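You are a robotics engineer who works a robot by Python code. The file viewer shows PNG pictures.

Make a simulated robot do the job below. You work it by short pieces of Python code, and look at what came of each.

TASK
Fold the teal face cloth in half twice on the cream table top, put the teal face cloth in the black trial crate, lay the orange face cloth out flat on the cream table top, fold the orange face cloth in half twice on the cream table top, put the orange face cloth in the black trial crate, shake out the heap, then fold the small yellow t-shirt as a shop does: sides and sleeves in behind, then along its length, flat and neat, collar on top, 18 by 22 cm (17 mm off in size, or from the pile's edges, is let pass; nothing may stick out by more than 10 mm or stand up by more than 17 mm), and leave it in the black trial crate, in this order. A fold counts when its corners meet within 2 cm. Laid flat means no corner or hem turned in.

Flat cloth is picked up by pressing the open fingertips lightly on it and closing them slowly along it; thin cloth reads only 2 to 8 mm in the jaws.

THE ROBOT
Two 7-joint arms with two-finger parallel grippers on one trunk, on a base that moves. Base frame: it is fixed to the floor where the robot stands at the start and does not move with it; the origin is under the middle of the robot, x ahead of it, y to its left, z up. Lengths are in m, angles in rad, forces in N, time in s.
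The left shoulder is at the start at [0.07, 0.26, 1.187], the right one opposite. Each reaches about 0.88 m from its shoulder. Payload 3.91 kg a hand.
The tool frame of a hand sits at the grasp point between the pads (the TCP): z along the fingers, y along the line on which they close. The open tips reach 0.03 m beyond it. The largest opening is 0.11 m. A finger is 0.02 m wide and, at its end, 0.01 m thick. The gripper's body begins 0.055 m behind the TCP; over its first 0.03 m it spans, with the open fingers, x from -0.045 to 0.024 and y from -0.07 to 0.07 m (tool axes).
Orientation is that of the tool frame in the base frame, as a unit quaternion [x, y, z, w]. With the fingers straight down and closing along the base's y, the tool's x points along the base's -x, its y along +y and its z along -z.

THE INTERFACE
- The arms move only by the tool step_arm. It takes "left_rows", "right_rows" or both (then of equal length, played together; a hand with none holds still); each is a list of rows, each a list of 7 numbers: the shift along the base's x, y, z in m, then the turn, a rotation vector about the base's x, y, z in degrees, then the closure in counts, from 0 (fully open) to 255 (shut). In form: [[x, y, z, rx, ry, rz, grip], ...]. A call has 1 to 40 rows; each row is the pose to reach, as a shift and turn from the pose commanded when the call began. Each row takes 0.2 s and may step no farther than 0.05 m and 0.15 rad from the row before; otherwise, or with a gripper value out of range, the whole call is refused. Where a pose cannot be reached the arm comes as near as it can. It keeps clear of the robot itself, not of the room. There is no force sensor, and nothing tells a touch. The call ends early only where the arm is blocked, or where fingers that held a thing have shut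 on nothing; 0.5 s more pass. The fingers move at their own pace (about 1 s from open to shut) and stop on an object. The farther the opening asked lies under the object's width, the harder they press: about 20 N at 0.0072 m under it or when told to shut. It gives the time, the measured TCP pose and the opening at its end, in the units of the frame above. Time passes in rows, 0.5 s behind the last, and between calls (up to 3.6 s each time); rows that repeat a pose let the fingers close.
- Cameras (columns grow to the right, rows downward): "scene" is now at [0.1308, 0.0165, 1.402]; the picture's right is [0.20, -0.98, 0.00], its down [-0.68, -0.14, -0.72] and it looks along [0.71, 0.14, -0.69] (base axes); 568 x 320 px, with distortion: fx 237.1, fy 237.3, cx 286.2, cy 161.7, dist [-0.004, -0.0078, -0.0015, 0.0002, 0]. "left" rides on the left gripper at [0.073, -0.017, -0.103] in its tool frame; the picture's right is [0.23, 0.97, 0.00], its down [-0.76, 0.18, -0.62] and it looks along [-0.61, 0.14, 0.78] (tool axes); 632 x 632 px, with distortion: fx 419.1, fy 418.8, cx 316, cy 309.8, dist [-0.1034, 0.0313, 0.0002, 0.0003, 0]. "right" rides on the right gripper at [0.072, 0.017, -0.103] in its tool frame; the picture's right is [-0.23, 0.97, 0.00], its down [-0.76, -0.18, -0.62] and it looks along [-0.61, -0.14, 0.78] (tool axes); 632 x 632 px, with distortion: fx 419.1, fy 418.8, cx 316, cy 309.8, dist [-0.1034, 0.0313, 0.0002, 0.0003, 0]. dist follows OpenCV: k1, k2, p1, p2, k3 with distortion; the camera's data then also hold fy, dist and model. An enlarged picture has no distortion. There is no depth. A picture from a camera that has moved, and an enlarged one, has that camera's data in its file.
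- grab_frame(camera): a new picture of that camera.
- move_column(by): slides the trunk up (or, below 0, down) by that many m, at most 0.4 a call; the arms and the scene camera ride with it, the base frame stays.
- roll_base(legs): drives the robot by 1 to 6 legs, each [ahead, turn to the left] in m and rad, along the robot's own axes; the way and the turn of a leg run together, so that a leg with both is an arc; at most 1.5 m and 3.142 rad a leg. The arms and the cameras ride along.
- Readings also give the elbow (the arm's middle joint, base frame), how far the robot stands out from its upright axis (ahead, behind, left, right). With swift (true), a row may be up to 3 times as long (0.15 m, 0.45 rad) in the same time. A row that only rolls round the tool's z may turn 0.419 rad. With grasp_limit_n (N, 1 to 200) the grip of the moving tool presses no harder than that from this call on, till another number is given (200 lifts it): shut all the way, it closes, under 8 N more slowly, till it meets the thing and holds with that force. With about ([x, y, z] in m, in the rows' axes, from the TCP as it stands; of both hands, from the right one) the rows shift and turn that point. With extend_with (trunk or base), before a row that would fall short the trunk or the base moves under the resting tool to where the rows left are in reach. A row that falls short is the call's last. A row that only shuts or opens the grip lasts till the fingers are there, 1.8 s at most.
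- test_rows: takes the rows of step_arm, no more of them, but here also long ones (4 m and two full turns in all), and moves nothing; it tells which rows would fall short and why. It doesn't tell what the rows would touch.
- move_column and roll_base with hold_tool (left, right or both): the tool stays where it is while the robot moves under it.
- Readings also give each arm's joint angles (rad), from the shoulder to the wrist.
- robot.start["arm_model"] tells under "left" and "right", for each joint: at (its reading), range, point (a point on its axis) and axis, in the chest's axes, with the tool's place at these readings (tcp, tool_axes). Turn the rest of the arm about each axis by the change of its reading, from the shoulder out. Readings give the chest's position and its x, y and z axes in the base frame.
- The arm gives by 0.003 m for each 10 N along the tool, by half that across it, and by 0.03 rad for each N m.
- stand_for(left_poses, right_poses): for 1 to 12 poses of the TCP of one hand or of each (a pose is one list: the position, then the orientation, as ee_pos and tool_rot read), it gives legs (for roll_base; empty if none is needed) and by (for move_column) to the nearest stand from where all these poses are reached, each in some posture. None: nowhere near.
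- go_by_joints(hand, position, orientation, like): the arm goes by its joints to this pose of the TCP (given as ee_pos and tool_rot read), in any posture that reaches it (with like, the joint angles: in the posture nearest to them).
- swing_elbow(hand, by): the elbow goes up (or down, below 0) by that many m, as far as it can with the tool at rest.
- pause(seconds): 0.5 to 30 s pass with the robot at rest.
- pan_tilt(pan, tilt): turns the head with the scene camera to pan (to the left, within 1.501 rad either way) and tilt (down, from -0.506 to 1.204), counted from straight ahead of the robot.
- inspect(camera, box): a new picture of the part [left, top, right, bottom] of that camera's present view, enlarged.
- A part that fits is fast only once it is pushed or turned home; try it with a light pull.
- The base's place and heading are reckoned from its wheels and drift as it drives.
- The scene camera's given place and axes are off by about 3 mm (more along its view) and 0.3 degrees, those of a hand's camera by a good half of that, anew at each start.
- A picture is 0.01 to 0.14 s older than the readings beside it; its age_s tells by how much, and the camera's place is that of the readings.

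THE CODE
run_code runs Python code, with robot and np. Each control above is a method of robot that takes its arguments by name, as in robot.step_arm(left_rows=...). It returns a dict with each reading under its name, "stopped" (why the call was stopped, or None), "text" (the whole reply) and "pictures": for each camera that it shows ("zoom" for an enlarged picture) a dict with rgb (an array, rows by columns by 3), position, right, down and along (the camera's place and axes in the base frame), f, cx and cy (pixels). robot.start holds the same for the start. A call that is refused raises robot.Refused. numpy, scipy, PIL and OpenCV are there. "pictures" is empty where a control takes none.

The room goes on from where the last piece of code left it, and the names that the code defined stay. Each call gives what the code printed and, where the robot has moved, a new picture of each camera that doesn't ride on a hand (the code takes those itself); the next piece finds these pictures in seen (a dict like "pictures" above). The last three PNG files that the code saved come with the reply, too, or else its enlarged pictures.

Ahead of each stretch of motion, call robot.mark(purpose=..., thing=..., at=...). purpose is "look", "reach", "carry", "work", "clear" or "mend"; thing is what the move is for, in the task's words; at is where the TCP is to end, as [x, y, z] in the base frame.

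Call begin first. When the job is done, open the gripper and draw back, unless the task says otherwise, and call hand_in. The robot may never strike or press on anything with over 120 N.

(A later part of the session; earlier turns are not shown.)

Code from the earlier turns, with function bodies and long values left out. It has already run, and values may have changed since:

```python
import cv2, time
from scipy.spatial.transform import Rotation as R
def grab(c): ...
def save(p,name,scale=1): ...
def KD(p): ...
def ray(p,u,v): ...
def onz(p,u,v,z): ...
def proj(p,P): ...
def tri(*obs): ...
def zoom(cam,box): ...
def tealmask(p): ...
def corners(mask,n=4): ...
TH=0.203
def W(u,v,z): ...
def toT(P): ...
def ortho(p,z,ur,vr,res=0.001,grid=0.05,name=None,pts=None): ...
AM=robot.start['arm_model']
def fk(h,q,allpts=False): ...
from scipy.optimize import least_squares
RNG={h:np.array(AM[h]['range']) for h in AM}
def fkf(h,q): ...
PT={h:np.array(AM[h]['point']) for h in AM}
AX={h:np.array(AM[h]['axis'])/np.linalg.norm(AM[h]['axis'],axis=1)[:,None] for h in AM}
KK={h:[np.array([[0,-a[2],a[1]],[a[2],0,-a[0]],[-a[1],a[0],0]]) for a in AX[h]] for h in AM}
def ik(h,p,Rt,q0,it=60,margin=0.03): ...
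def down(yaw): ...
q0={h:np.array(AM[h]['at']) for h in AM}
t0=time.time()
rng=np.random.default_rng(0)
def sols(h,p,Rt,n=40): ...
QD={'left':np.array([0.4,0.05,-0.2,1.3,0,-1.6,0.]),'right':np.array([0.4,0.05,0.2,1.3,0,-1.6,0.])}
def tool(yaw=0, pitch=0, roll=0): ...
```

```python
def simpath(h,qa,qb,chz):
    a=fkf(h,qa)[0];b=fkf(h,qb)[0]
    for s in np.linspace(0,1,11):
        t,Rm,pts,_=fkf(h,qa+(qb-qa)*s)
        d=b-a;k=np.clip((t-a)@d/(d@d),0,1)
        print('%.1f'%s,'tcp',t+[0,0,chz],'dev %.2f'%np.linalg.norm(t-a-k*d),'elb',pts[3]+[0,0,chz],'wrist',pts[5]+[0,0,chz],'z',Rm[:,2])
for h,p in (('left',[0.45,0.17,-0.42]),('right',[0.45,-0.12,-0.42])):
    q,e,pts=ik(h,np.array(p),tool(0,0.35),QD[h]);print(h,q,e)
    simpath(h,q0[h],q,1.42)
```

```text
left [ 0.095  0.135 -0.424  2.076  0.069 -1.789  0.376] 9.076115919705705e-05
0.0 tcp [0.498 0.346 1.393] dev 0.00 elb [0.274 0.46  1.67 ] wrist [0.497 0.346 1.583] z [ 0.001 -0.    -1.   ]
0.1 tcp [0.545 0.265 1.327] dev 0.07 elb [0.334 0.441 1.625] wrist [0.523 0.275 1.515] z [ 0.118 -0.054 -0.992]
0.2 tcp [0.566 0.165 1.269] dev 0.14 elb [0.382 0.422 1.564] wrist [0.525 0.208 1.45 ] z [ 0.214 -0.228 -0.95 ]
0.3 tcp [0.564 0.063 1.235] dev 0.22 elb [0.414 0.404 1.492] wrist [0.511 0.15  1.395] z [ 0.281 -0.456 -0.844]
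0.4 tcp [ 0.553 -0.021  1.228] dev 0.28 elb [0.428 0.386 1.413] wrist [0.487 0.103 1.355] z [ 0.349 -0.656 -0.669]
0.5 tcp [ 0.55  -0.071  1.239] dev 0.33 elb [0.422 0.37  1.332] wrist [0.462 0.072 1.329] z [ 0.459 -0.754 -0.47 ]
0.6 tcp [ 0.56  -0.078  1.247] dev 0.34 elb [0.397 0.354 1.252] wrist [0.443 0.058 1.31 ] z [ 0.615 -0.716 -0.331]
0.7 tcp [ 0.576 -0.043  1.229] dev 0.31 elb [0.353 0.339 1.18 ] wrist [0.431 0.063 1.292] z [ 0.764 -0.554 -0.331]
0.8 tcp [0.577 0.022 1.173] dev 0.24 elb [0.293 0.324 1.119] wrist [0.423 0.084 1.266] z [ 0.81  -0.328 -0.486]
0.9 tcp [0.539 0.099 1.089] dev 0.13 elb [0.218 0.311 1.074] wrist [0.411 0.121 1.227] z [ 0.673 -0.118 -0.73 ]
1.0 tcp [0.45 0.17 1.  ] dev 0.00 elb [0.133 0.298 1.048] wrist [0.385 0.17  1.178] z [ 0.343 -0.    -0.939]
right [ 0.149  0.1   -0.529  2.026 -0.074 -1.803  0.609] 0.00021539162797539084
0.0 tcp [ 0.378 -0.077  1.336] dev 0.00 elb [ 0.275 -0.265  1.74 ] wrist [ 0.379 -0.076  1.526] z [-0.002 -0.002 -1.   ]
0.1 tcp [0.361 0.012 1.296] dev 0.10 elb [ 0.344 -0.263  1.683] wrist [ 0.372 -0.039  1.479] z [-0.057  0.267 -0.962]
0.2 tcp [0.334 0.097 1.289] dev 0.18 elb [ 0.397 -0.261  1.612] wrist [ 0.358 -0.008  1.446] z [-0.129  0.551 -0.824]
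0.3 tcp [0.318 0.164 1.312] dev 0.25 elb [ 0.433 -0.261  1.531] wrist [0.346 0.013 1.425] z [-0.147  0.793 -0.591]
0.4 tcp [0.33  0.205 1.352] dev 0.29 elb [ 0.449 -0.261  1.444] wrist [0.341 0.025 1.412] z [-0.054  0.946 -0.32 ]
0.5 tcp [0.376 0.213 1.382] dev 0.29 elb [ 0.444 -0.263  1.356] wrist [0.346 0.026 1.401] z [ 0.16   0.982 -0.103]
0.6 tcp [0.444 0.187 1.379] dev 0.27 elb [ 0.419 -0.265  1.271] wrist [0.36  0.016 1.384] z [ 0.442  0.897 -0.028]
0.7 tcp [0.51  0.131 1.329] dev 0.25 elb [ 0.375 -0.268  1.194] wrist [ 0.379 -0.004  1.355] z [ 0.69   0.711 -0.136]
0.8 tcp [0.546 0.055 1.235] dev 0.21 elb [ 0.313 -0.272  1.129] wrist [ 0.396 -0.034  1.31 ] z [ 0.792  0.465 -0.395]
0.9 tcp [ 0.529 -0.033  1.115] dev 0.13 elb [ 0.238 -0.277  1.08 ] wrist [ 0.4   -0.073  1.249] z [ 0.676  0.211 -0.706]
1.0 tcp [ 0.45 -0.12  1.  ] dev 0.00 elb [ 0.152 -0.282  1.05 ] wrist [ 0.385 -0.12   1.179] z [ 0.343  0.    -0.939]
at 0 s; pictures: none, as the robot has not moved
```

```python
QR={}
QR['left'],e,_=ik('left',np.array([0.43,0.17,-0.43]),tool(0,0.3),QD['left']);print(e)
QR['right'],e,_=ik('right',np.array([0.43,-0.10,-0.43]),tool(0,0.3),QD['right']);print(e)
QM={'left':np.array([1.15,0.5,-1.1,1.65,-0.7,-0.5,1.45]),'right':np.array([1.3,0.45,-1.1,1.75,-0.5,-0.5,-1.1])}
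for h in QM:
    print(h,QR[h]);simpath(h,q0[h],QM[h],1.42);print();simpath(h,QM[h],QR[h],1.42)
```

```text
9.249107467569397e-05
2.2407903053725845e-06
left [ 0.056  0.129 -0.419  2.091  0.066 -1.817  0.372]
0.0 tcp [0.498 0.346 1.393] dev 0.00 elb [0.274 0.46  1.67 ] wrist [0.497 0.346 1.583] z [ 0.001 -0.    -1.   ]
0.1 tcp [0.53  0.306 1.363] dev 0.01 elb [0.307 0.454 1.645] wrist [0.517 0.314 1.552] z [ 0.066 -0.039 -0.997]
0.2 tcp [0.557 0.262 1.334] dev 0.01 elb [0.336 0.448 1.615] wrist [0.532 0.283 1.521] z [ 0.13  -0.109 -0.986]
0.3 tcp [0.578 0.216 1.308] dev 0.01 elb [0.361 0.443 1.581] wrist [0.543 0.255 1.491] z [ 0.188 -0.203 -0.961]
0.4 tcp [0.595 0.171 1.287] dev 0.01 elb [0.381 0.438 1.544] wrist [0.549 0.23  1.462] z [ 0.242 -0.308 -0.92 ]
0.5 tcp [0.609 0.129 1.272] dev 0.02 elb [0.397 0.434 1.504] wrist [0.553 0.208 1.435] z [ 0.295 -0.413 -0.861]
0.6 tcp [0.622 0.094 1.26 ] dev 0.03 elb [0.407 0.43  1.463] wrist [0.555 0.191 1.41 ] z [ 0.352 -0.507 -0.787]
0.7 tcp [0.635 0.068 1.252] dev 0.04 elb [0.411 0.426 1.42 ] wrist [0.556 0.178 1.386] z [ 0.415 -0.577 -0.703]
0.8 tcp [0.65  0.053 1.245] dev 0.04 elb [0.41  0.423 1.377] wrist [0.557 0.17  1.362] z [ 0.489 -0.615 -0.619]
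0.9 tcp [0.666 0.052 1.235] dev 0.02 elb [0.403 0.42  1.334] wrist [0.557 0.168 1.339] z [ 0.57  -0.615 -0.545]
1.0 tcp [0.681 0.063 1.221] dev 0.00 elb [0.391 0.417 1.292] wrist [0.557 0.172 1.314] z [ 0.654 -0.574 -0.493]

0.0 tcp [0.681 0.063 1.221] dev 0.00 elb [0.391 0.417 1.292] wrist [0.557 0.172 1.314] z [ 0.654 -0.574 -0.493]
0.1 tcp [0.674 0.051 1.208] dev 0.02 elb [0.38  0.405 1.257] wrist [0.54  0.154 1.294] z [ 0.706 -0.546 -0.452]
0.2 tcp [0.666 0.046 1.195] dev 0.03 elb [0.365 0.393 1.222] wrist [0.522 0.14  1.277] z [ 0.753 -0.497 -0.43 ]
0.3 tcp [0.655 0.049 1.18 ] dev 0.03 elb [0.346 0.381 1.19 ] wrist [0.505 0.131 1.262] z [ 0.792 -0.431 -0.433]
0.4 tcp [0.641 0.059 1.16 ] dev 0.03 elb [0.323 0.369 1.159] wrist [0.487 0.125 1.248] z [ 0.814 -0.352 -0.463]
0.5 tcp [0.623 0.074 1.137] dev 0.03 elb [0.296 0.357 1.131] wrist [0.469 0.124 1.236] z [ 0.812 -0.266 -0.52 ]
0.6 tcp [0.6   0.093 1.11 ] dev 0.03 elb [0.266 0.345 1.106] wrist [0.452 0.127 1.224] z [ 0.78  -0.18  -0.599]
0.7 tcp [0.569 0.113 1.079] dev 0.03 elb [0.233 0.332 1.085] wrist [0.434 0.133 1.211] z [ 0.712 -0.103 -0.694]
0.8 tcp [0.531 0.134 1.048] dev 0.03 elb [0.197 0.32  1.067] wrist [0.415 0.143 1.199] z [ 0.607 -0.044 -0.794]
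0.9 tcp [0.484 0.154 1.017] dev 0.02 elb [0.159 0.308 1.054] wrist [0.396 0.155 1.185] z [ 0.466 -0.008 -0.885]
1.0 tcp [0.43 0.17 0.99] dev 0.00 elb [0.119 0.296 1.045] wrist [0.374 0.17  1.171] z [ 0.295 -0.    -0.955]
right [ 0.139  0.085 -0.587  2.014 -0.073 -1.834  0.663]
0.0 tcp [ 0.378 -0.077  1.336] dev 0.00 elb [ 0.275 -0.265  1.74 ] wrist [ 0.379 -0.076  1.526] z [-0.002 -0.002 -1.   ]
0.1 tcp [ 0.384 -0.025  1.328] dev 0.05 elb [ 0.313 -0.277  1.711] wrist [ 0.386 -0.058  1.515] z [-0.008  0.176 -0.984]
0.2 tcp [0.39  0.024 1.329] dev 0.09 elb [ 0.346 -0.289  1.679] wrist [ 0.394 -0.044  1.506] z [-0.017  0.358 -0.934]
0.3 tcp [0.4   0.066 1.34 ] dev 0.13 elb [ 0.375 -0.302  1.642] wrist [ 0.403 -0.035  1.501] z [-0.017  0.53  -0.848]
0.4 tcp [0.417 0.098 1.357] dev 0.16 elb [ 0.399 -0.315  1.602] wrist [ 0.416 -0.031  1.496] z [ 0.004  0.681 -0.733]
0.5 tcp [0.443 0.118 1.378] dev 0.17 elb [ 0.416 -0.329  1.559] wrist [ 0.432 -0.033  1.491] z [ 0.056  0.799 -0.599]
0.6 tcp [0.478 0.125 1.397] dev 0.17 elb [ 0.428 -0.342  1.515] wrist [ 0.451 -0.041  1.485] z [ 0.141  0.875 -0.463]
0.7 tcp [0.522 0.116 1.41 ] dev 0.16 elb [ 0.434 -0.357  1.47 ] wrist [ 0.473 -0.055  1.474] z [ 0.258  0.904 -0.34 ]
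0.8 tcp [0.572 0.092 1.412] dev 0.12 elb [ 0.433 -0.371  1.425] wrist [ 0.497 -0.076  1.459] z [ 0.397  0.884 -0.246]
0.9 tcp [0.623 0.053 1.402] dev 0.07 elb [ 0.426 -0.385  1.381] wrist [ 0.52  -0.102  1.438] z [ 0.546  0.816 -0.191]
1.0 tcp [0.671 0.    1.377] dev 0.00 elb [ 0.413 -0.4    1.339] wrist [ 0.541 -0.133  1.411] z [ 0.687  0.703 -0.183]

0.0 tcp [0.671 0.    1.377] dev 0.00 elb [ 0.413 -0.4    1.339] wrist [ 0.541 -0.133  1.411] z [ 0.687  0.703 -0.183]
0.1 tcp [0.67  0.003 1.344] dev 0.02 elb [ 0.407 -0.388  1.3  ] wrist [ 0.529 -0.12   1.38 ] z [ 0.739  0.647 -0.188]
0.2 tcp [0.665 0.001 1.31 ] dev 0.03 elb [ 0.395 -0.375  1.261] wrist [ 0.516 -0.109  1.351] z [ 0.786  0.579 -0.215]
0.3 tcp [ 0.658 -0.005  1.273] dev 0.05 elb [ 0.378 -0.363  1.223] wrist [ 0.501 -0.1    1.324] z [ 0.823  0.502 -0.265]
0.4 tcp [ 0.646 -0.014  1.234] dev 0.06 elb [ 0.356 -0.35   1.187] wrist [ 0.486 -0.094  1.299] z [ 0.842  0.418 -0.34 ]
0.5 tcp [ 0.628 -0.027  1.192] dev 0.06 elb [ 0.33  -0.338  1.155] wrist [ 0.469 -0.09   1.275] z [ 0.837  0.332 -0.435]
0.6 tcp [ 0.604 -0.041  1.149] dev 0.06 elb [ 0.3   -0.325  1.125] wrist [ 0.452 -0.088  1.253] z [ 0.801  0.246 -0.545]
0.7 tcp [ 0.572 -0.056  1.105] dev 0.06 elb [ 0.266 -0.313  1.099] wrist [ 0.434 -0.088  1.231] z [ 0.73   0.166 -0.663]
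0.8 tcp [ 0.533 -0.072  1.063] dev 0.05 elb [ 0.229 -0.3    1.078] wrist [ 0.415 -0.09   1.211] z [ 0.621  0.096 -0.778]
0.9 tcp [ 0.485 -0.087  1.024] dev 0.03 elb [ 0.189 -0.288  1.061] wrist [ 0.395 -0.094  1.191] z [ 0.474  0.04  -0.879]
1.0 tcp [ 0.43 -0.1   0.99] dev 0.00 elb [ 0.148 -0.275  1.049] wrist [ 0.374 -0.1    1.172] z [ 0.296 -0.    -0.955]
at 0 s; pictures: none, as the robot has not moved
```

```python
Zor0=zoom('scene',[240,92,310,142]);Zsh0=zoom('scene',[180,88,250,138])
ST={}
def upd(r,show=True):
    for k,v in r.items():
        if k not in('pictures','text','stopped'): ST[k]=v
    if r.get('stopped'): print('STOPPED:',r['stopped']);print(r['text'])
    if show: rep()
    return r
def meas(h): return np.array(ST[h+'_ee_pos']),R.from_quat(ST[h+'_tool_rot']).as_matrix()
def rep():
    for h in('left','right'):
        p,Rm=meas(h)
        print(h[0],'tcpT',np.round(toT(p),4).tolist(),'w',ST[h+'_gripper_width'],'elbT',toT(ST[h+'_elbow']),'q',ST[h+'_joint angles'])
    print('t',ST['time_s'],'base',ST['robot x, y, heading'],'chest',ST['chest position'],'out',ST['stands out'])
def chest():
    return np.array(ST['chest position']),np.array(ST['chest axes']).T
def gbj(h,q):
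    c,Rc=chest();t,Rm,_,_=fkf(h,q)
    p=c+Rc@t;Rw=Rc@Rm
    return upd(robot.go_by_joints(hand=h,position=p.tolist(),orientation=R.from_matrix(Rw).as_quat().tolist(),like=list(map(float,q))))
QR['left'],e,_=ik('left',np.array([0.43,0.15,-0.43]),tool(0,0.3),QD['left'])
QR['right'],e,_=ik('right',np.array([0.43,-0.09,-0.43]),tool(0,0.3),QD['right'])
robot.mark(purpose='reach',thing='teal face cloth',at=[0.43,-0.09,0.99])
upd(robot.move_column(by=0.233))
Zor1=None
gbj('right',QM['right'])
gbj('right',QR['right'])
```

```text
l tcpT [0.558, 0.2386, 1.3916] w 0.11 elbT [0.361 0.395 1.669] q [2.524, 0.614, -2.356, 1.765, -1.3, 0.693, 2.512]
r tcpT [0.3554, -0.1511, 1.3351] w 0.11 elbT [ 0.216 -0.314  1.739] q [2.623, 0.075, -2.255, 2.19, -0.538, 0.588, -2.658]
t 3.4 base [0.0014, -0.0005, 0.004] chest [0.0007, 0.0004, 1.4196] out [0.55, 0.28, 0.54, 0.35]
l tcpT [0.5575, 0.2385, 1.3924] w 0.11 elbT [0.362 0.395 1.67 ] q [2.522, 0.614, -2.356, 1.766, -1.299, 0.691, 2.513]
r tcpT [0.6585, -0.1354, 1.3756] w 0.11 elbT [ 0.324 -0.49   1.397] q [1.487, 0.501, -1.417, 1.758, -0.304, -0.456, -0.963]
t 6.2 base [0.0014, -0.0005, 0.004] chest [0.0003, 0.0003, 1.4212] out [0.73, 0.28, 0.54, 0.48]
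l tcpT [0.5572, 0.2385, 1.3926] w 0.11 elbT [0.361 0.395 1.67 ] q [2.525, 0.613, -2.356, 1.763, -1.302, 0.695, 2.51]
r tcpT [0.403, -0.1745, 0.9914] w 0.11 elbT [ 0.096 -0.298  1.05 ] q [0.157, 0.082, -0.623, 2.005, -0.051, -1.841, 0.679]
t 9.3 base [0.0014, -0.0005, 0.004] chest [0.0001, 0.0002, 1.4195] out [0.55, 0.28, 0.54, 0.35]
at 9 s; pictures: scene, 016_zoom.png, 017_zoom.png
```

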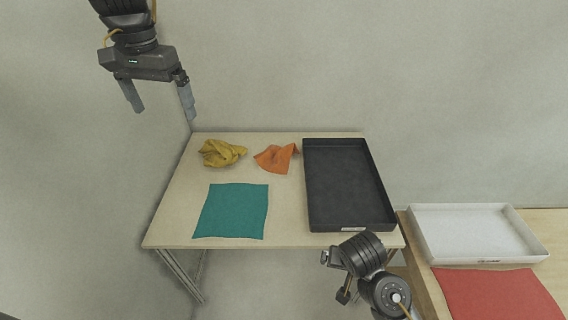

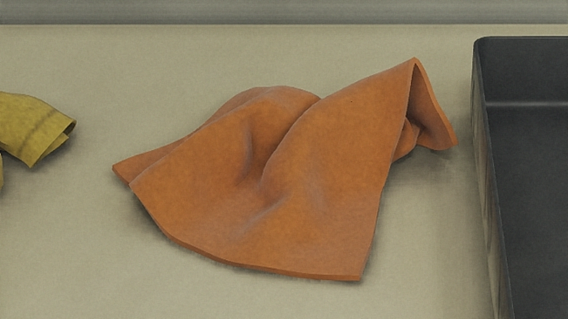

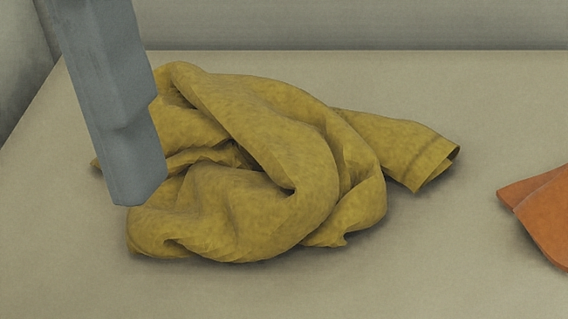

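```python
S1=seen['scene'];Zor1=zoom('scene',[245,132,315,182]);Zsh1=zoom('scene',[188,128,258,178]);Zcr1=zoom('scene',[290,130,410,240])
L1=grab('left')
robot.mark(purpose='reach',thing='teal face cloth',at=[0.43,0.15,0.99])
gbj('left',QM['left'])
gbj('left',QR['left'])
robot.mark(purpose='look',thing='cream table top',at=[0.43,0.15,0.99])
upd(robot.pan_tilt(pan=0.0,tilt=1.0),False)
```

```text
l tcpT [0.6808, -0.0754, 1.2199] w 0.11 elbT [0.464 0.327 1.285] q [1.122, 0.49, -1.054, 1.644, -0.724, -0.506, 1.429]
r tcpT [0.4034, -0.1746, 0.9914] w 0.11 elbT [ 0.097 -0.299  1.051] q [0.159, 0.084, -0.625, 2.0, -0.052, -1.838, 0.681]
t 12.5 base [0.0014, -0.0005, 0.004] chest [0.0002, 0.0001, 1.4208] out [0.75, 0.28, 0.5, 0.35]
l tcpT [0.4508, 0.0607, 0.9903] w 0.11 elbT [0.185 0.264 1.046] q [0.082, 0.134, -0.489, 2.079, 0.054, -1.822, 0.454]
r tcpT [0.4032, -0.1748, 0.9913] w 0.11 elbT [ 0.097 -0.299  1.05 ] q [0.159, 0.082, -0.625, 2.004, -0.052, -1.841, 0.679]
t 15.0 base [0.0014, -0.0005, 0.004] chest [0.0, -0.0003, 1.4196] out [0.46, 0.28, 0.36, 0.35]
at 16 s; pictures: scene, 022_zoom.png, 023_zoom.png, 024_zoom.png
```

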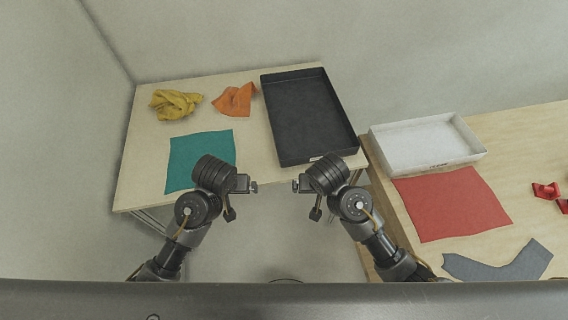

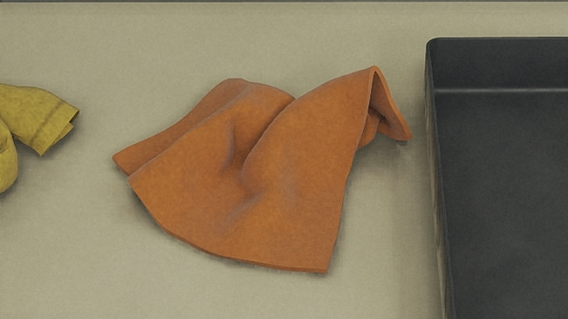

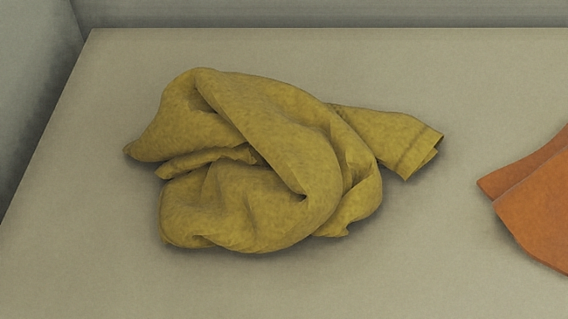

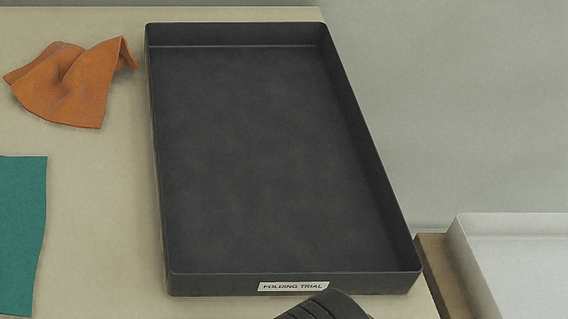

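```python
S2=seen['scene'];print({k:v for k,v in S2.items() if k!='rgb'})
print('orange near',[toT(x) if i==0 else x for i,x in enumerate(tri((Zor0,361,278),(Zor1,327,270)))])
print('orange left',[toT(x) if i==0 else x for i,x in enumerate(tri((Zor0,112,166),(Zor1,112,156)))])
print('orange left2',[toT(x) if i==0 else x for i,x in enumerate(tri((Zor0,129,184),(Zor1,128,178)))])
print('orange right',[toT(x) if i==0 else x for i,x in enumerate(tri((Zor0,457,143),(Zor1,411,139)))])
print('orange peak',[toT(x) if i==0 else x for i,x in enumerate(tri((Zor0,415,58),(Zor1,375,66)))])
print('crate FL rim',[toT(x) if i==0 else x for i,x in enumerate(tri((Zor0,477,39),(Zor1,429,40)))])
print('sleeve',[toT(x) if i==0 else x for i,x in enumerate(tri((Zsh0,460,147),(Zsh1,443,136)))],[toT(x) if i==0 else x for i,x in enumerate(tri((Zsh0,414,193),(Zsh1,406,180)))])
for uv in [(145,23),(325,23),(168,274),(423,272)]: print('rim',toT(onz(Zcr1,*uv,0.86)))
for uv in [(168,297),(408,295),(151,47),(317,47)]: print('foot',toT(onz(Zcr1,*uv,0.802)))
def integ(legs,x,y,th):
    for a,t in legs:
        if abs(t)<1e-6: x+=a*np.cos(th);y+=a*np.sin(th)
        else:
            x+=a/t*(np.sin(th+t)-np.sin(th));y-=a/t*(np.cos(th+t)-np.cos(th))
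        th+=t
    return x,y,th
goal=W(0.31,0.11,0)
f=lambda v:np.array(integ([[0.06,v[0]],[v[1],0],[0.06,TH-0.004-v[0]]],0.0014,-0.0005,0.004))[:2]-goal[:2]
v=least_squares(f,[0.6,0.2]).x;LEGS=[[0.06,float(v[0])],[float(v[1]),0],[0.06,float(TH-0.004-v[0])]];print(LEGS)
```

```text
{'position': array([ 0.12 , -0.   ,  1.617]), 'right': array([-0.002, -1.   ,  0.   ]), 'down': array([-0.842,  0.001, -0.54 ]), 'along': array([ 0.54 , -0.001, -0.842]), 'f': 237.1, 'cx': 286.2, 'cy': 161.7, 'fy': 237.3, 'dist': array([-0.004, -0.008, -0.002,  0.   ,  0.   ]), 'model': 'radial', 'age_s': 0.048}
orange near [array([ 0.908, -0.015,  0.803]), [0.0005312187337250467, 0.0005312187337251119]]
orange left [array([1.029, 0.158, 0.809]), [0.00015977328615294811, 0.00015977328615304892]]
orange left2 [array([0.994, 0.142, 0.818]), [2.1077496046036636e-05, 2.1077496045917997e-05]]
orange right [array([ 1.027, -0.082,  0.828]), [0.00023953238290975876, 0.00023953238290968279]]
orange peak [array([ 1.066, -0.053,  0.872]), [8.29663617125244e-05, 8.296636171253265e-05]]
crate FL rim [array([ 1.115, -0.099,  0.859]), [0.00019330903980687946, 0.00019330903980692372]]
sleeve [array([1.081, 0.19 , 0.813]), [0.0006341266754770727, 0.0006341266754770535]] [array([1.039, 0.218, 0.801]), [0.00029445773412697647, 0.0002944577341270567]]
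rim [ 1.116 -0.096  0.86 ]
rim [ 1.116 -0.423  0.86 ]
rim [ 0.601 -0.1    0.86 ]
rim [ 0.603 -0.426  0.86 ]
foot [ 0.601 -0.104  0.802]
foot [ 0.604 -0.425  0.802]
foot [ 1.117 -0.11   0.802]
foot [ 1.117 -0.422  0.802]
[[0.06, 0.6398709596299934], [0.21241458131445168, 0], [0.06, -0.4408709596299934]]
at 16 s; pictures: none, as the robot has not moved
```

```python
robot.mark(purpose='reach',thing='teal face cloth',at=W(0.74,0.26,0.99).tolist())
r=upd(robot.roll_base(legs=LEGS));print(r['text'][-300:])
print(toT(np.r_[ST['robot x, y, heading'][:2],0]))
S3=grab('scene');L3=grab('left');R3=grab('right');save(L3,'L.png');save(R3,'R.png')
ortho(S3,0.803,(0.45,1.3),(-0.6,0.6),name='o.png')
```

```text
l tcpT [0.7336, 0.2569, 0.9901] w 0.11 elbT [0.433 0.405 1.046] q [0.084, 0.134, -0.49, 2.077, 0.052, -1.822, 0.457]
r tcpT [0.7327, 0.0166, 0.9909] w 0.11 elbT [ 0.455 -0.164  1.05 ] q [0.159, 0.082, -0.623, 2.002, -0.052, -1.84, 0.677]
t 21.3 base [0.2766, 0.1645, 0.197] chest [0.2748, 0.168, 1.4196] out [0.46, 0.28, 0.37, 0.35]
-0.069, 1.05]
trunk travel left (down, up): [-0.93, 0.01]
robot x, y, heading: [0.2766, 0.1645, 0.197]
stands out: [0.46, 0.28, 0.37, 0.35]
chest position: [0.2748, 0.168, 1.4196]
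chest axes: [[0.9807, 0.1953, -0.0006], [-0.1953, 0.9807, 0.0004], [0.0007, -0.0003, 1.0]]
head pan, tilt: [-0.002, 1.0]
[0.304 0.105 0.   ]
at 21 s; pictures: scene, L.png, R.png, o.png
```

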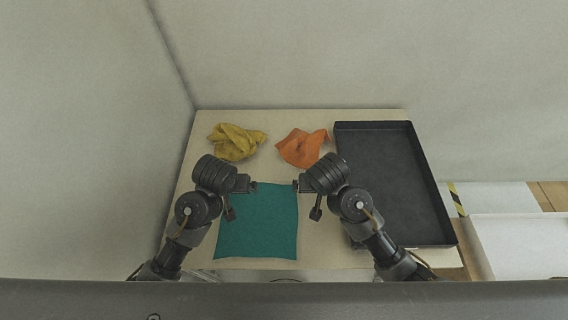

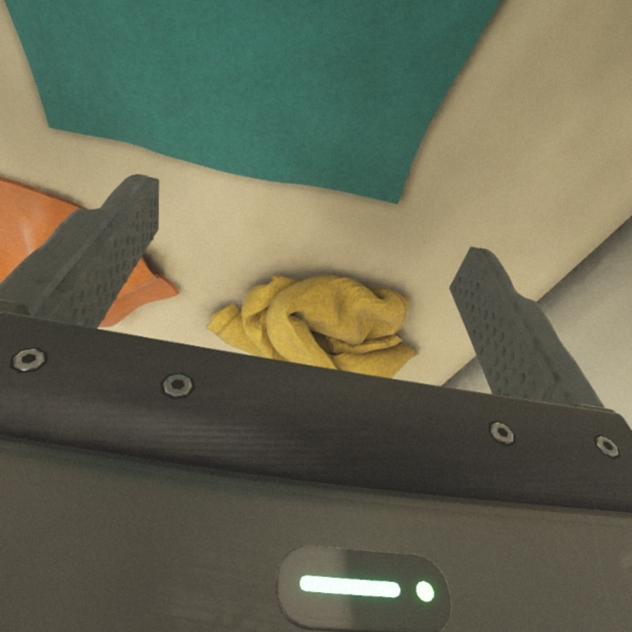

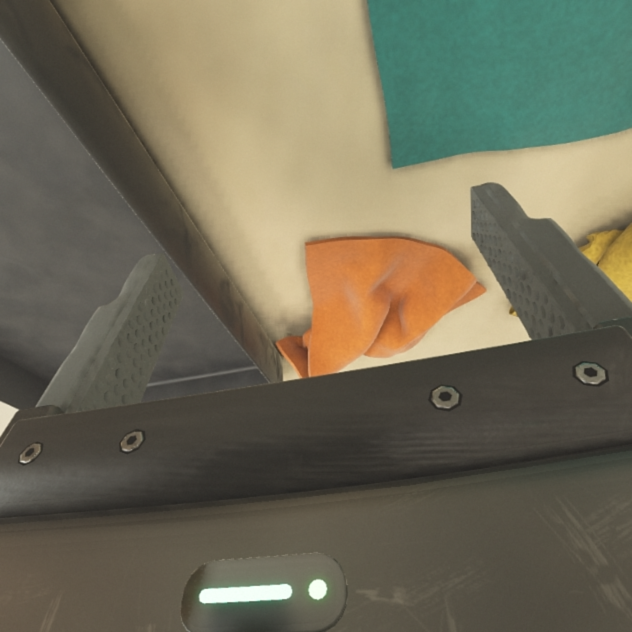

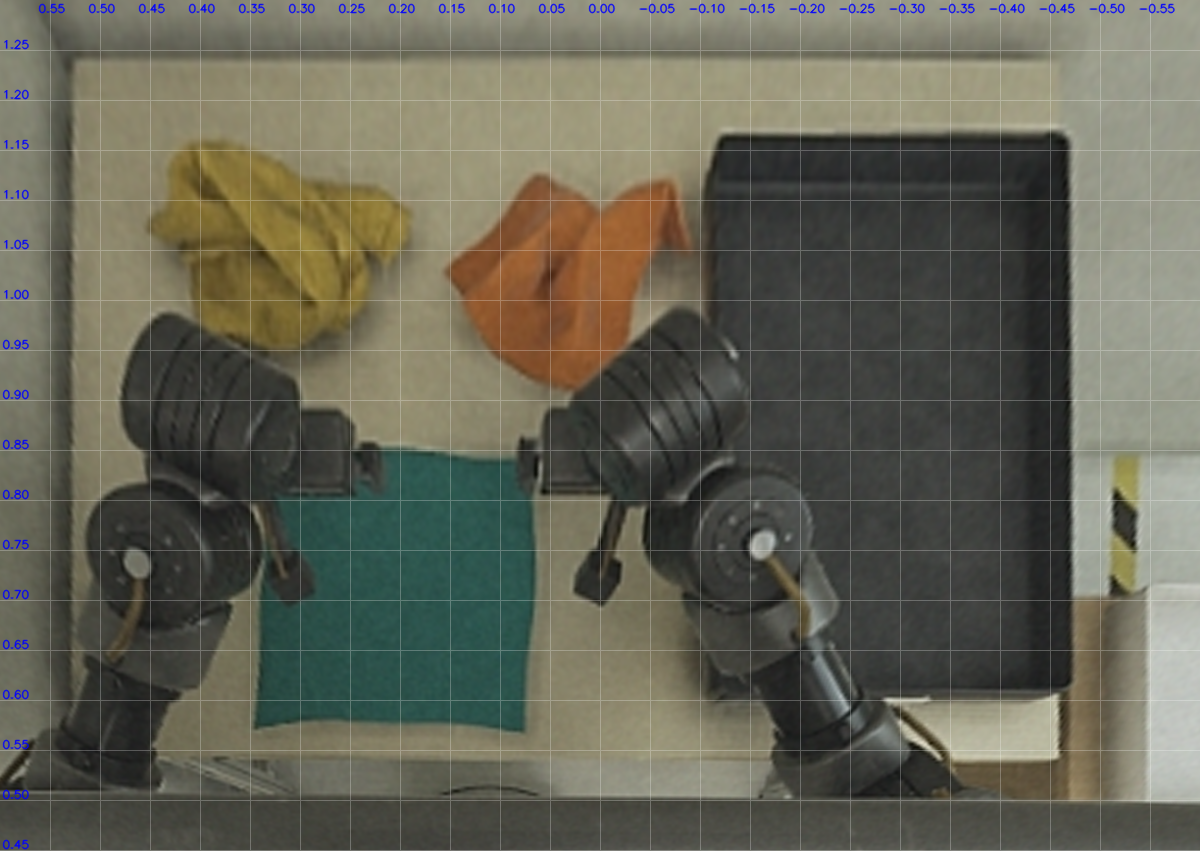

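```python
za=zoom('left',[10,86,90,166]);zb=zoom('right',[352,127,432,207]);zc=zoom('left',[360,163,440,243])
print(za['rgb'].shape)
save(np.hstack([za['rgb'],zb['rgb'],zc['rgb']]),'z.png')
```

```text
(632, 632, 3)
at 21 s; pictures: z.png
```

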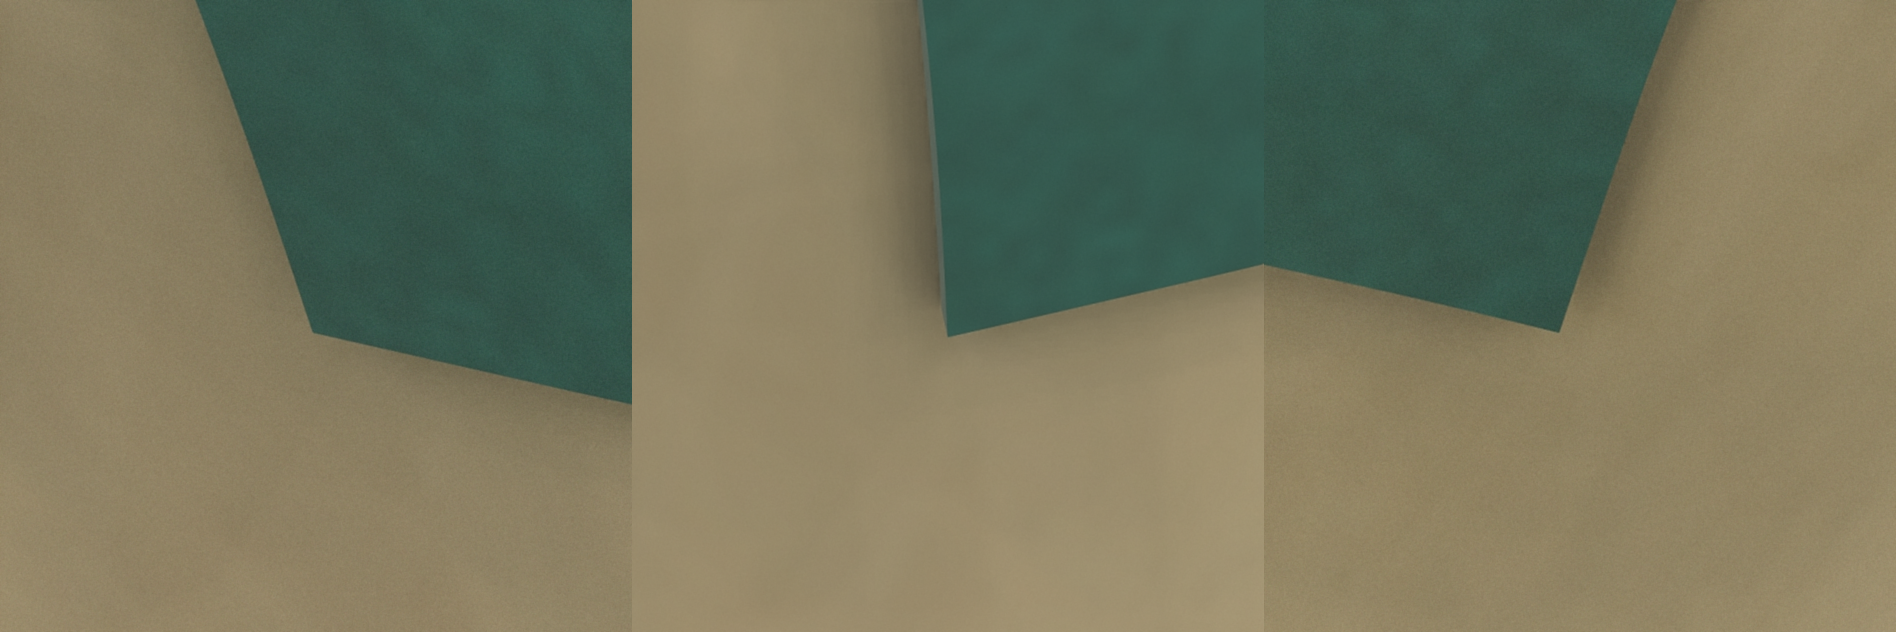

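```python
def tt(*obs):
    X,e=tri(*obs);return toT(X).round(4),np.round(e,4)
print('FR',tt((za,313,332),(zb,948-632,336.5)))
print('FL',toT(onz(zc,1560-1264,332,0.804)))
print('orange left',tt((L3,178,292),(R3,486,290)))
Z=zoom('scene',[200,225,310,275]);m=tealmask(Z);ys,xs=np.nonzero(m)
i=np.argmax(ys-xs);j=np.argmax(ys+xs);print('NL',toT(onz(Z,xs[i],ys[i],0.803)),'NR',toT(onz(Z,xs[j],ys[j],0.803)))
```

```text
FR (array([0.842, 0.065, 0.803]), array([0.002, 0.002]))
FL [0.845 0.337 0.804]
orange left (array([1.026, 0.153, 0.805]), array([0.002, 0.002]))
NL [0.572 0.344 0.803] NR [0.568 0.074 0.803]
at 21 s; pictures: 038_zoom.png
```

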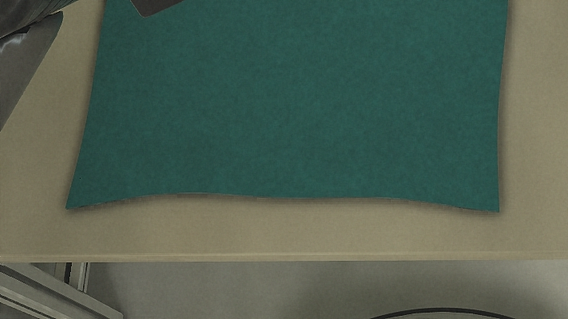

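```python
RT=R.from_euler('z',TH).as_matrix()
def G(w): return float(np.clip(255*(1-w/0.11),0,255))
CMD={}
def sync(h,w=None):
    p,Rm=meas(h);CMD[h]=[p,Rm,CMD[h][2] if (w is None and h in CMD) else (0.11 if w is None else w)]
sync('left');sync('right')
def ori(yaw=0,lean=0,side=0):
    # degrees, table frame. fingers down; yaw about z; lean>0: tips point ahead (+u); side>0: tips point left (+v)
    return RT@R.from_euler('x',side,degrees=True).as_matrix()@R.from_euler('y',-lean,degrees=True).as_matrix()@R.from_euler('z',yaw,degrees=True).as_matrix()@np.diag([-1.,1,-1])
def tip(u,v,z,Rm,w):  # pose given by the fingertip centre
    return [W(u,v,z)-0.03*Rm[:,2],Rm,w]
def tipof(h,cmd=False):
    p,Rm=(CMD[h][:2] if cmd else meas(h));return toT(p+0.03*Rm[:,2])
def plan(segs,speed=0.2,rot=0.13):
    cur={h:list(CMD[h]) for h in CMD};out={h:[] for h in CMD};used=set()
    for s in segs:
        tg={h:(s.get(h[0].upper()) or cur[h]) for h in cur}
        for h in cur:
            if s.get(h[0].upper()): used.add(h)
        n=1
        for h in cur:
            d=np.linalg.norm(tg[h][0]-cur[h][0]);a=np.linalg.norm(R.from_matrix(tg[h][1]@cur[h][1].T).as_rotvec())
            n=max(n,int(np.ceil(d/(min(s.get('v',speed),0.24)*0.2)-1e-6)),int(np.ceil(a/s.get('rot',rot)-1e-6)))
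        n=max(n,s.get('n',1))
        if s.get('force_n'): n=s['force_n']
        for h in cur:
            rv=R.from_matrix(tg[h][1]@cur[h][1].T).as_rotvec()
            ta=cur[h][0]+0.03*cur[h][1][:,2];tb=tg[h][0]+0.03*tg[h][1][:,2]
            for i in range(1,n+1):
                k=i/n;Rm=R.from_rotvec(rv*k).as_matrix()@cur[h][1]
                w=tg[h][2] if s.get('gnow') else cur[h][2]+(tg[h][2]-cur[h][2])*k
                out[h].append([ta+(tb-ta)*k-0.03*Rm[:,2],Rm,w])
            cur[h]=list(tg[h])
    return {h:out[h] for h in out if h in used}
def rows(h,poses):
    p0,R0_,_=CMD[h]
    return [[*map(float,p-p0),*map(float,np.degrees(R.from_matrix(Rm@R0_.T).as_rotvec())),int(round(G(w)))] for p,Rm,w in poses]
def test(segs,**kw):
    pl=plan(segs,**kw);n=len(next(iter(pl.values())));idx=np.unique(np.linspace(0,n-1,min(n,40)).round().astype(int))
    r=robot.test_rows(**{h+'_rows':rows(h,[pl[h][i] for i in idx]) for h in pl});print(n,'rows:',r['text']);return r
def play(pl,show=True,**kw):
    n=len(next(iter(pl.values())))
    for a in range(0,n,40):
        r=robot.step_arm(**{h+'_rows':rows(h,pl[h][a:a+40]) for h in pl},**kw);upd(r,False)
        for h in pl: CMD[h]=list(pl[h][a:a+40][-1])
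        if r.get('stopped') or 'short' in r['text']:
            print(r['text'])
            for h in pl: sync(h)
            break
    if show:
        rep()
        for h in pl: print(h[0],'tip',tipof(h).round(4).tolist(),'err',(1000*(tipof(h)-tipof(h,True))).round(1))
    return r
def go(segs,speed=0.2,rot=0.13,show=True,**kw): return play(plan(segs,speed,rot),show,**kw)
def mark(p,t,pose): robot.mark(purpose=p,thing=t,at=[float(x) for x in (pose[0] if isinstance(pose,list) and len(pose)==3 and np.ndim(pose[0])==1 else pose)])
OL=ori(-90);OR=ori(90)
segs=[dict(L=tip(0.817,0.319,0.835,OL,0.045),R=tip(0.814,0.085,0.835,OR,0.045))]
r=test(segs)
if 'short' not in r['text']:
    mark('reach','teal face cloth',segs[-1]['L']);go(segs)
    Lp=grab('left');Rp=grab('right');save(np.hstack([Lp['rgb'],Rp['rgb']]),'h.png')
```

```text
13 rows: right hand would fall short: row 10, 11, 12, 13 (row 10: the arm would meet the robot's body; short by 0.013 m and 0.122 rad; another posture of the arm reaches the last pose; with extend_with the robot looks for a place from which the rows are in reach)
at 21 s; pictures: scene
```

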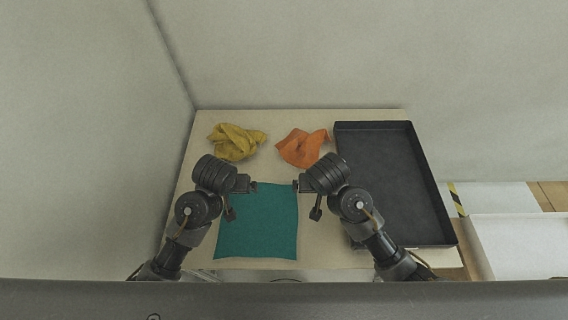

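```python
def simik(segs,every=3,**kw):
    pl=plan(segs,**kw);c,Rc=chest()
    for h in pl:
        q=np.array(ST[h+'_joint angles'])
        for i,(p,Rm,w) in enumerate(pl[h]):
            q,e,pts=ik(h,Rc.T@(p-c),Rc.T@Rm,q)
            if i%every==0 or i==len(pl[h])-1 or e>1e-3: print(h[0],i+1,'q',q,'elb',pts[3],'elbT v %.3f'%toT(c+Rc@pts[3])[1],'e %.4f'%e)
simik(segs)
test([dict(R=segs[0]['R'])])
test([dict(L=segs[0]['L'])])
test([dict(L=segs[0]['L'],R=tip(0.814,0.085,0.835,ori(0),0.045))])
test([dict(L=segs[0]['L'],R=tip(0.814,0.085,0.835,ori(-90),0.045))])
```

```text
l 1 q [ 0.067  0.094 -0.418  2.039  0.051 -1.797  0.261] elb [ 0.123  0.283 -0.375] elbT v 0.391 e 0.0001
l 4 q [ 0.065 -0.023 -0.214  1.906 -0.013 -1.752 -0.257] elb [ 0.125  0.245 -0.375] elbT v 0.353 e 0.0000
l 7 q [ 0.119 -0.082 -0.067  1.745 -0.135 -1.728 -0.643] elb [ 0.145  0.227 -0.371] elbT v 0.335 e 0.0000
l 10 q [ 0.199 -0.078  0.004  1.557 -0.275 -1.697 -0.925] elb [ 0.175  0.231 -0.364] elbT v 0.339 e 0.0000
l 13 q [ 0.293 -0.03  -0.005  1.339 -0.414 -1.638 -1.139] elb [ 0.209  0.248 -0.353] elbT v 0.356 e 0.0000
r 1 q [ 0.151  0.048 -0.582  1.954 -0.072 -1.811  0.53 ] elb [ 0.152 -0.261 -0.371] elbT v -0.153 e 0.0000
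r 4 q [ 0.153 -0.056 -0.456  1.793 -0.169 -1.744  0.134] elb [ 0.155 -0.225 -0.368] elbT v -0.117 e 0.0000
r 7 q [ 0.208 -0.128 -0.37   1.597 -0.302 -1.693 -0.173] elb [ 0.175 -0.201 -0.36 ] elbT v -0.092 e 0.0000
r 10 q [ 0.308 -0.163 -0.344  1.355 -0.437 -1.631 -0.405] elb [ 0.21  -0.189 -0.345] elbT v -0.081 e 0.0000
r 13 q [ 0.456 -0.177 -0.401  1.043 -0.543 -1.522 -0.599] elb [ 0.259 -0.182 -0.32 ] elbT v -0.074 e 0.0000
13 rows: right hand would fall short: row 10, 11, 12, 13 (row 10: the arm would meet the robot's body; short by 0.013 m and 0.122 rad; another posture of the arm reaches the last pose; with extend_with the robot looks for a place from which the rows are in reach)
13 rows: every row is in reach
13 rows: right hand would fall short: row 11, 12, 13 (row 11: the arm would meet the robot's body; short by 0.014 m and 0.017 rad; another posture of the arm reaches the last pose; with extend_with the robot looks for a place from which the rows are in reach)
13 rows: every row is in reach
at 21 s; pictures: scene
```

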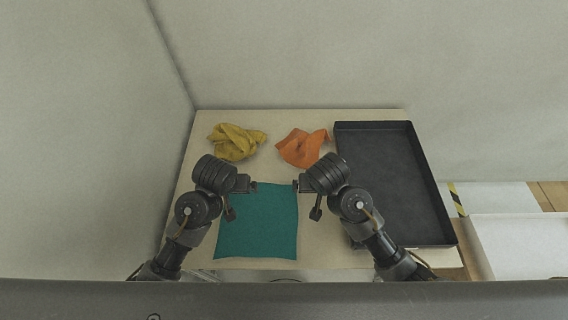

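```python
mark('reach','teal face cloth',segs[-1]['R'])
upd(robot.swing_elbow(hand='right',by=0.03))
simik(segs,every=6)
r=test(segs)
if 'short' not in r['text']:
    go(segs)
    Lp=grab('left');Rp=grab('right');save(np.hstack([Lp['rgb'],Rp['rgb']]),'h.png')
```

```text
l tcpT [0.7334, 0.257, 0.9902] w 0.11 elbT [0.433 0.405 1.046] q [0.084, 0.134, -0.49, 2.079, 0.052, -1.822, 0.457]
r tcpT [0.7322, 0.0164, 0.9906] w 0.11 elbT [ 0.516 -0.216  1.075] q [0.36, 0.243, -1.042, 1.988, 0.648, -1.862, 0.422]
t 22.6 base [0.2766, 0.1645, 0.197] chest [0.2745, 0.1682, 1.4194] out [0.46, 0.28, 0.37, 0.4]
l 1 q [ 0.068  0.093 -0.419  2.039  0.051 -1.797  0.261] elb [ 0.124  0.283 -0.375] elbT v 0.391 e 0.0001
l 7 q [ 0.12  -0.082 -0.068  1.745 -0.135 -1.728 -0.642] elb [ 0.146  0.227 -0.37 ] elbT v 0.335 e 0.0000
l 13 q [ 0.294 -0.03  -0.005  1.338 -0.414 -1.638 -1.138] elb [ 0.209  0.248 -0.353] elbT v 0.357 e 0.0000
r 1 q [ 0.324  0.198 -0.972  1.938  0.644 -1.835  0.232] elb [ 0.206 -0.31  -0.351] elbT v -0.201 e 0.0001
r 7 q [ 0.242 -0.075 -0.599  1.591  0.405 -1.695 -0.648] elb [ 0.185 -0.214 -0.359] elbT v -0.106 e 0.0000
r 13 q [ 0.402 -0.213 -0.46   1.097  0.053 -1.549 -1.127] elb [ 0.239 -0.167 -0.327] elbT v -0.059 e 0.0000
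13 rows: right hand would fall short: row 10, 11, 12, 13 (row 10: the arm would meet the robot's body; short by 0.013 m and 0.122 rad; another posture of the arm reaches the last pose; with extend_with the robot looks for a place from which the rows are in reach)
at 23 s; pictures: scene
```

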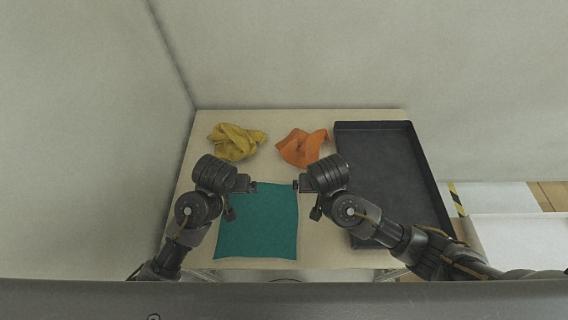

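```python
OR=ori(-90)
segs=[dict(L=tip(0.817,0.319,0.835,OL,0.045),R=tip(0.814,0.085,0.835,OR,0.045))]
def arc(a,b,h,n,lean0,lean1,yaw,w=0,side0=0,side1=0):
    a=np.array(a);b=np.array(b);out=[]
    for i in range(1,n+1):
        t=np.pi*i/n;k=(1-np.cos(t))/2;p=a+(b-a)*k;p[2]+=h*np.sin(t)
        out.append(tip(*p,ori(yaw,lean0+(lean1-lean0)*k,side0+(side1-side0)*k),w))
    return out
fl=arc((0.795,0.319,0.801),(0.623,0.326,0.82),0.065,12,0,35,-90);fr=arc((0.792,0.085,0.801),(0.621,0.092,0.82),0.065,12,0,35,-90)
allsegs=segs+[dict(L=a,R=b) for a,b in zip(fl,fr)]
simik(allsegs,every=4)
r=test(allsegs)
if 'short' not in r['text']:
    go(segs)
    Lp=grab('left');Rp=grab('right');save(np.hstack([Lp['rgb'],Rp['rgb']]),'h.png')
```

```text
l 1 q [ 0.068  0.093 -0.419  2.039  0.051 -1.797  0.261] elb [ 0.124  0.283 -0.375] elbT v 0.391 e 0.0001
l 5 q [ 0.079 -0.05  -0.158  1.855 -0.05  -1.744 -0.399] elb [ 0.13   0.236 -0.374] elbT v 0.345 e 0.0000
l 9 q [ 0.171 -0.085 -0.012  1.622 -0.228 -1.71  -0.84 ] elb [ 0.165  0.227 -0.366] elbT v 0.336 e 0.0000
l 13 q [ 0.294 -0.03  -0.005  1.338 -0.414 -1.638 -1.138] elb [ 0.209  0.248 -0.353] elbT v 0.357 e 0.0000
l 17 q [ 0.033 -0.032 -0.003  1.759 -0.451 -1.646 -1.116] elb [ 0.113  0.248 -0.377] elbT v 0.356 e 0.0000
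l 21 q [ 0.     0.652 -0.934  2.089  0.127 -1.312 -0.609] elb [ 0.088  0.47  -0.316] elbT v 0.579 e 0.0002
l 25 q [ 0.148  0.656 -1.596  1.913  1.052 -1.012 -0.949] elb [ 0.116  0.466 -0.315] elbT v 0.575 e 0.0000
r 1 q [ 0.372  0.214 -1.047  1.924  0.674 -1.859  0.512] elb [ 0.221 -0.314 -0.344] elbT v -0.206 e 0.0000
r 5 q [ 0.393  0.073 -1.004  1.645  0.811 -1.82   0.787] elb [ 0.23  -0.262 -0.344] elbT v -0.154 e 0.0000
r 9 q [ 0.394 -0.125 -0.822  1.31   0.939 -1.702  0.964] elb [ 0.233 -0.191 -0.336] elbT v -0.083 e 0.0000
r 13 q [ 0.448 -0.36  -0.423  0.928  0.92  -1.429  1.187] elb [ 0.247 -0.115 -0.303] elbT v -0.007 e 0.0001
r 17 q [ 0.315 -0.164 -0.923  1.351  1.358 -1.603  1.138] elb [ 0.202 -0.174 -0.345] elbT v -0.066 e 0.0000
r 21 q [ 0.579  0.108 -1.945  1.728  1.436 -1.643  2.073] elb [ 0.268 -0.272 -0.324] elbT v -0.165 e 0.0001
r 25 q [ 0.587  0.03  -2.309  1.571  1.387 -1.529  2.488] elb [ 0.262 -0.249 -0.327] elbT v -0.141 e 0.0001
25 rows: every row is in reach
l tcpT [0.8161, 0.3198, 0.8653] w 0.045 elbT [0.513 0.358 1.067] q [0.293, -0.028, -0.007, 1.339, -0.424, -1.637, -1.126]
r tcpT [0.8137, 0.0854, 0.8652] w 0.045 elbT [ 0.555 -0.071  1.098] q [0.442, -0.182, -0.412, 1.059, -0.449, -1.527, 2.461]
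t 27.5 base [0.2766, 0.1645, 0.197] chest [0.2739, 0.1681, 1.4202] out [0.57, 0.28, 0.32, 0.33]
l tip [0.8162, 0.3199, 0.8353] err [-0.8  0.9  0.3]
r tip [0.8138, 0.0853, 0.8352] err [-0.2  0.3  0.2]
at 28 s; pictures: scene, h.png
```

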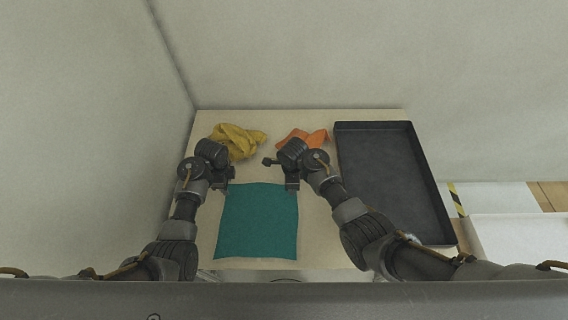

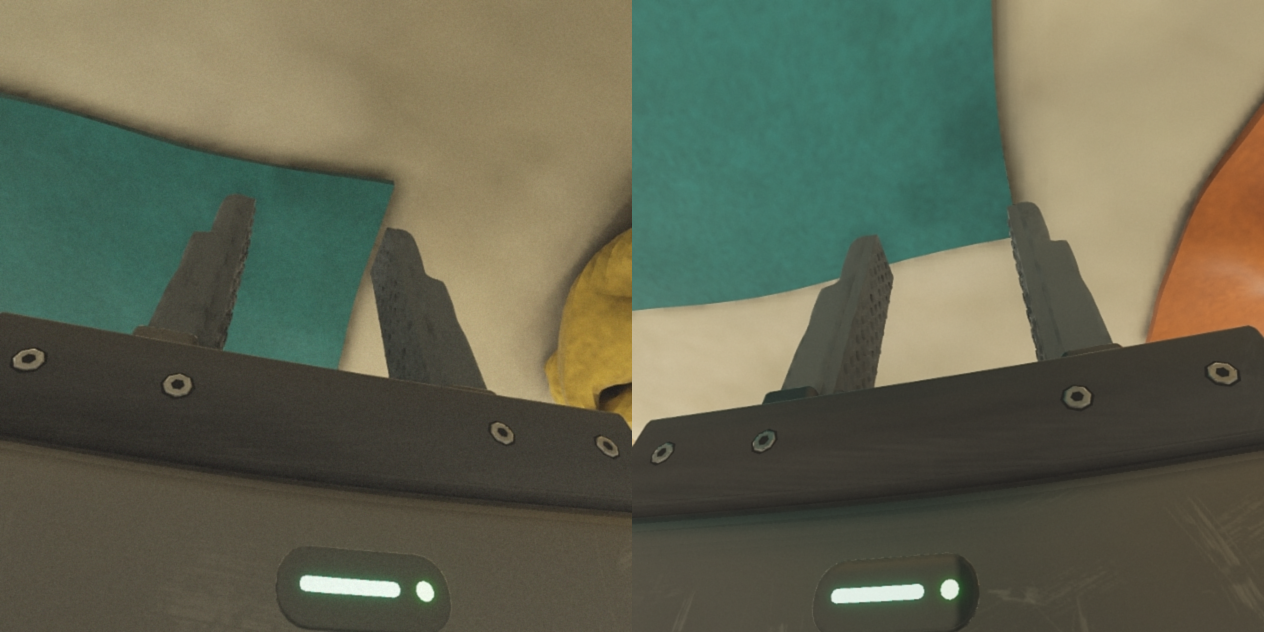

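```python
print(toT(onz(Lp,393,183,0.803)),toT(onz(Lp,338,368,0.803)),toT(onz(Rp,380,238,0.803)),tt((Lp,393,183),(zc,1560-1264,332)),tt((Rp,380,238),(zb,948-632,336.5)))
segs=[dict(L=tip(0.816,0.319,0.801,OL,0.045),R=tip(0.813,0.085,0.801,OR,0.045),v=0.06)]
mark('reach','teal face cloth',segs[-1]['L']);go(segs)
def hands(name='h.png'):
    global Lp,Rp
    Lp=grab('left');Rp=grab('right');save(np.hstack([Lp['rgb'],Rp['rgb']]),name)
hands()
```

```text
[0.845 0.337 0.803] [0.851 0.227 0.803] [0.839 0.063 0.803] (array([0.845, 0.337, 0.804]), array([0., 0.])) (array([0.839, 0.065, 0.808]), array([0.001, 0.001]))
l tcpT [0.8149, 0.3197, 0.8338] w 0.045 elbT [0.516 0.369 1.069] q [0.304, 0.003, -0.059, 1.222, -0.405, -1.52, -1.107]
r tcpT [0.8128, 0.0857, 0.8338] w 0.045 elbT [ 0.563 -0.073  1.103] q [0.469, -0.171, -0.469, 0.923, -0.391, -1.4, 2.445]
t 28.6 base [0.2766, 0.1645, 0.197] chest [0.2723, 0.1678, 1.4204] out [0.57, 0.28, 0.32, 0.33]
l tip [0.815, 0.3198, 0.8038] err [-1.   0.8  2.8]
r tip [0.813, 0.0856, 0.8038] err [-0.   0.6  2.8]
at 29 s; pictures: scene, h.png
```

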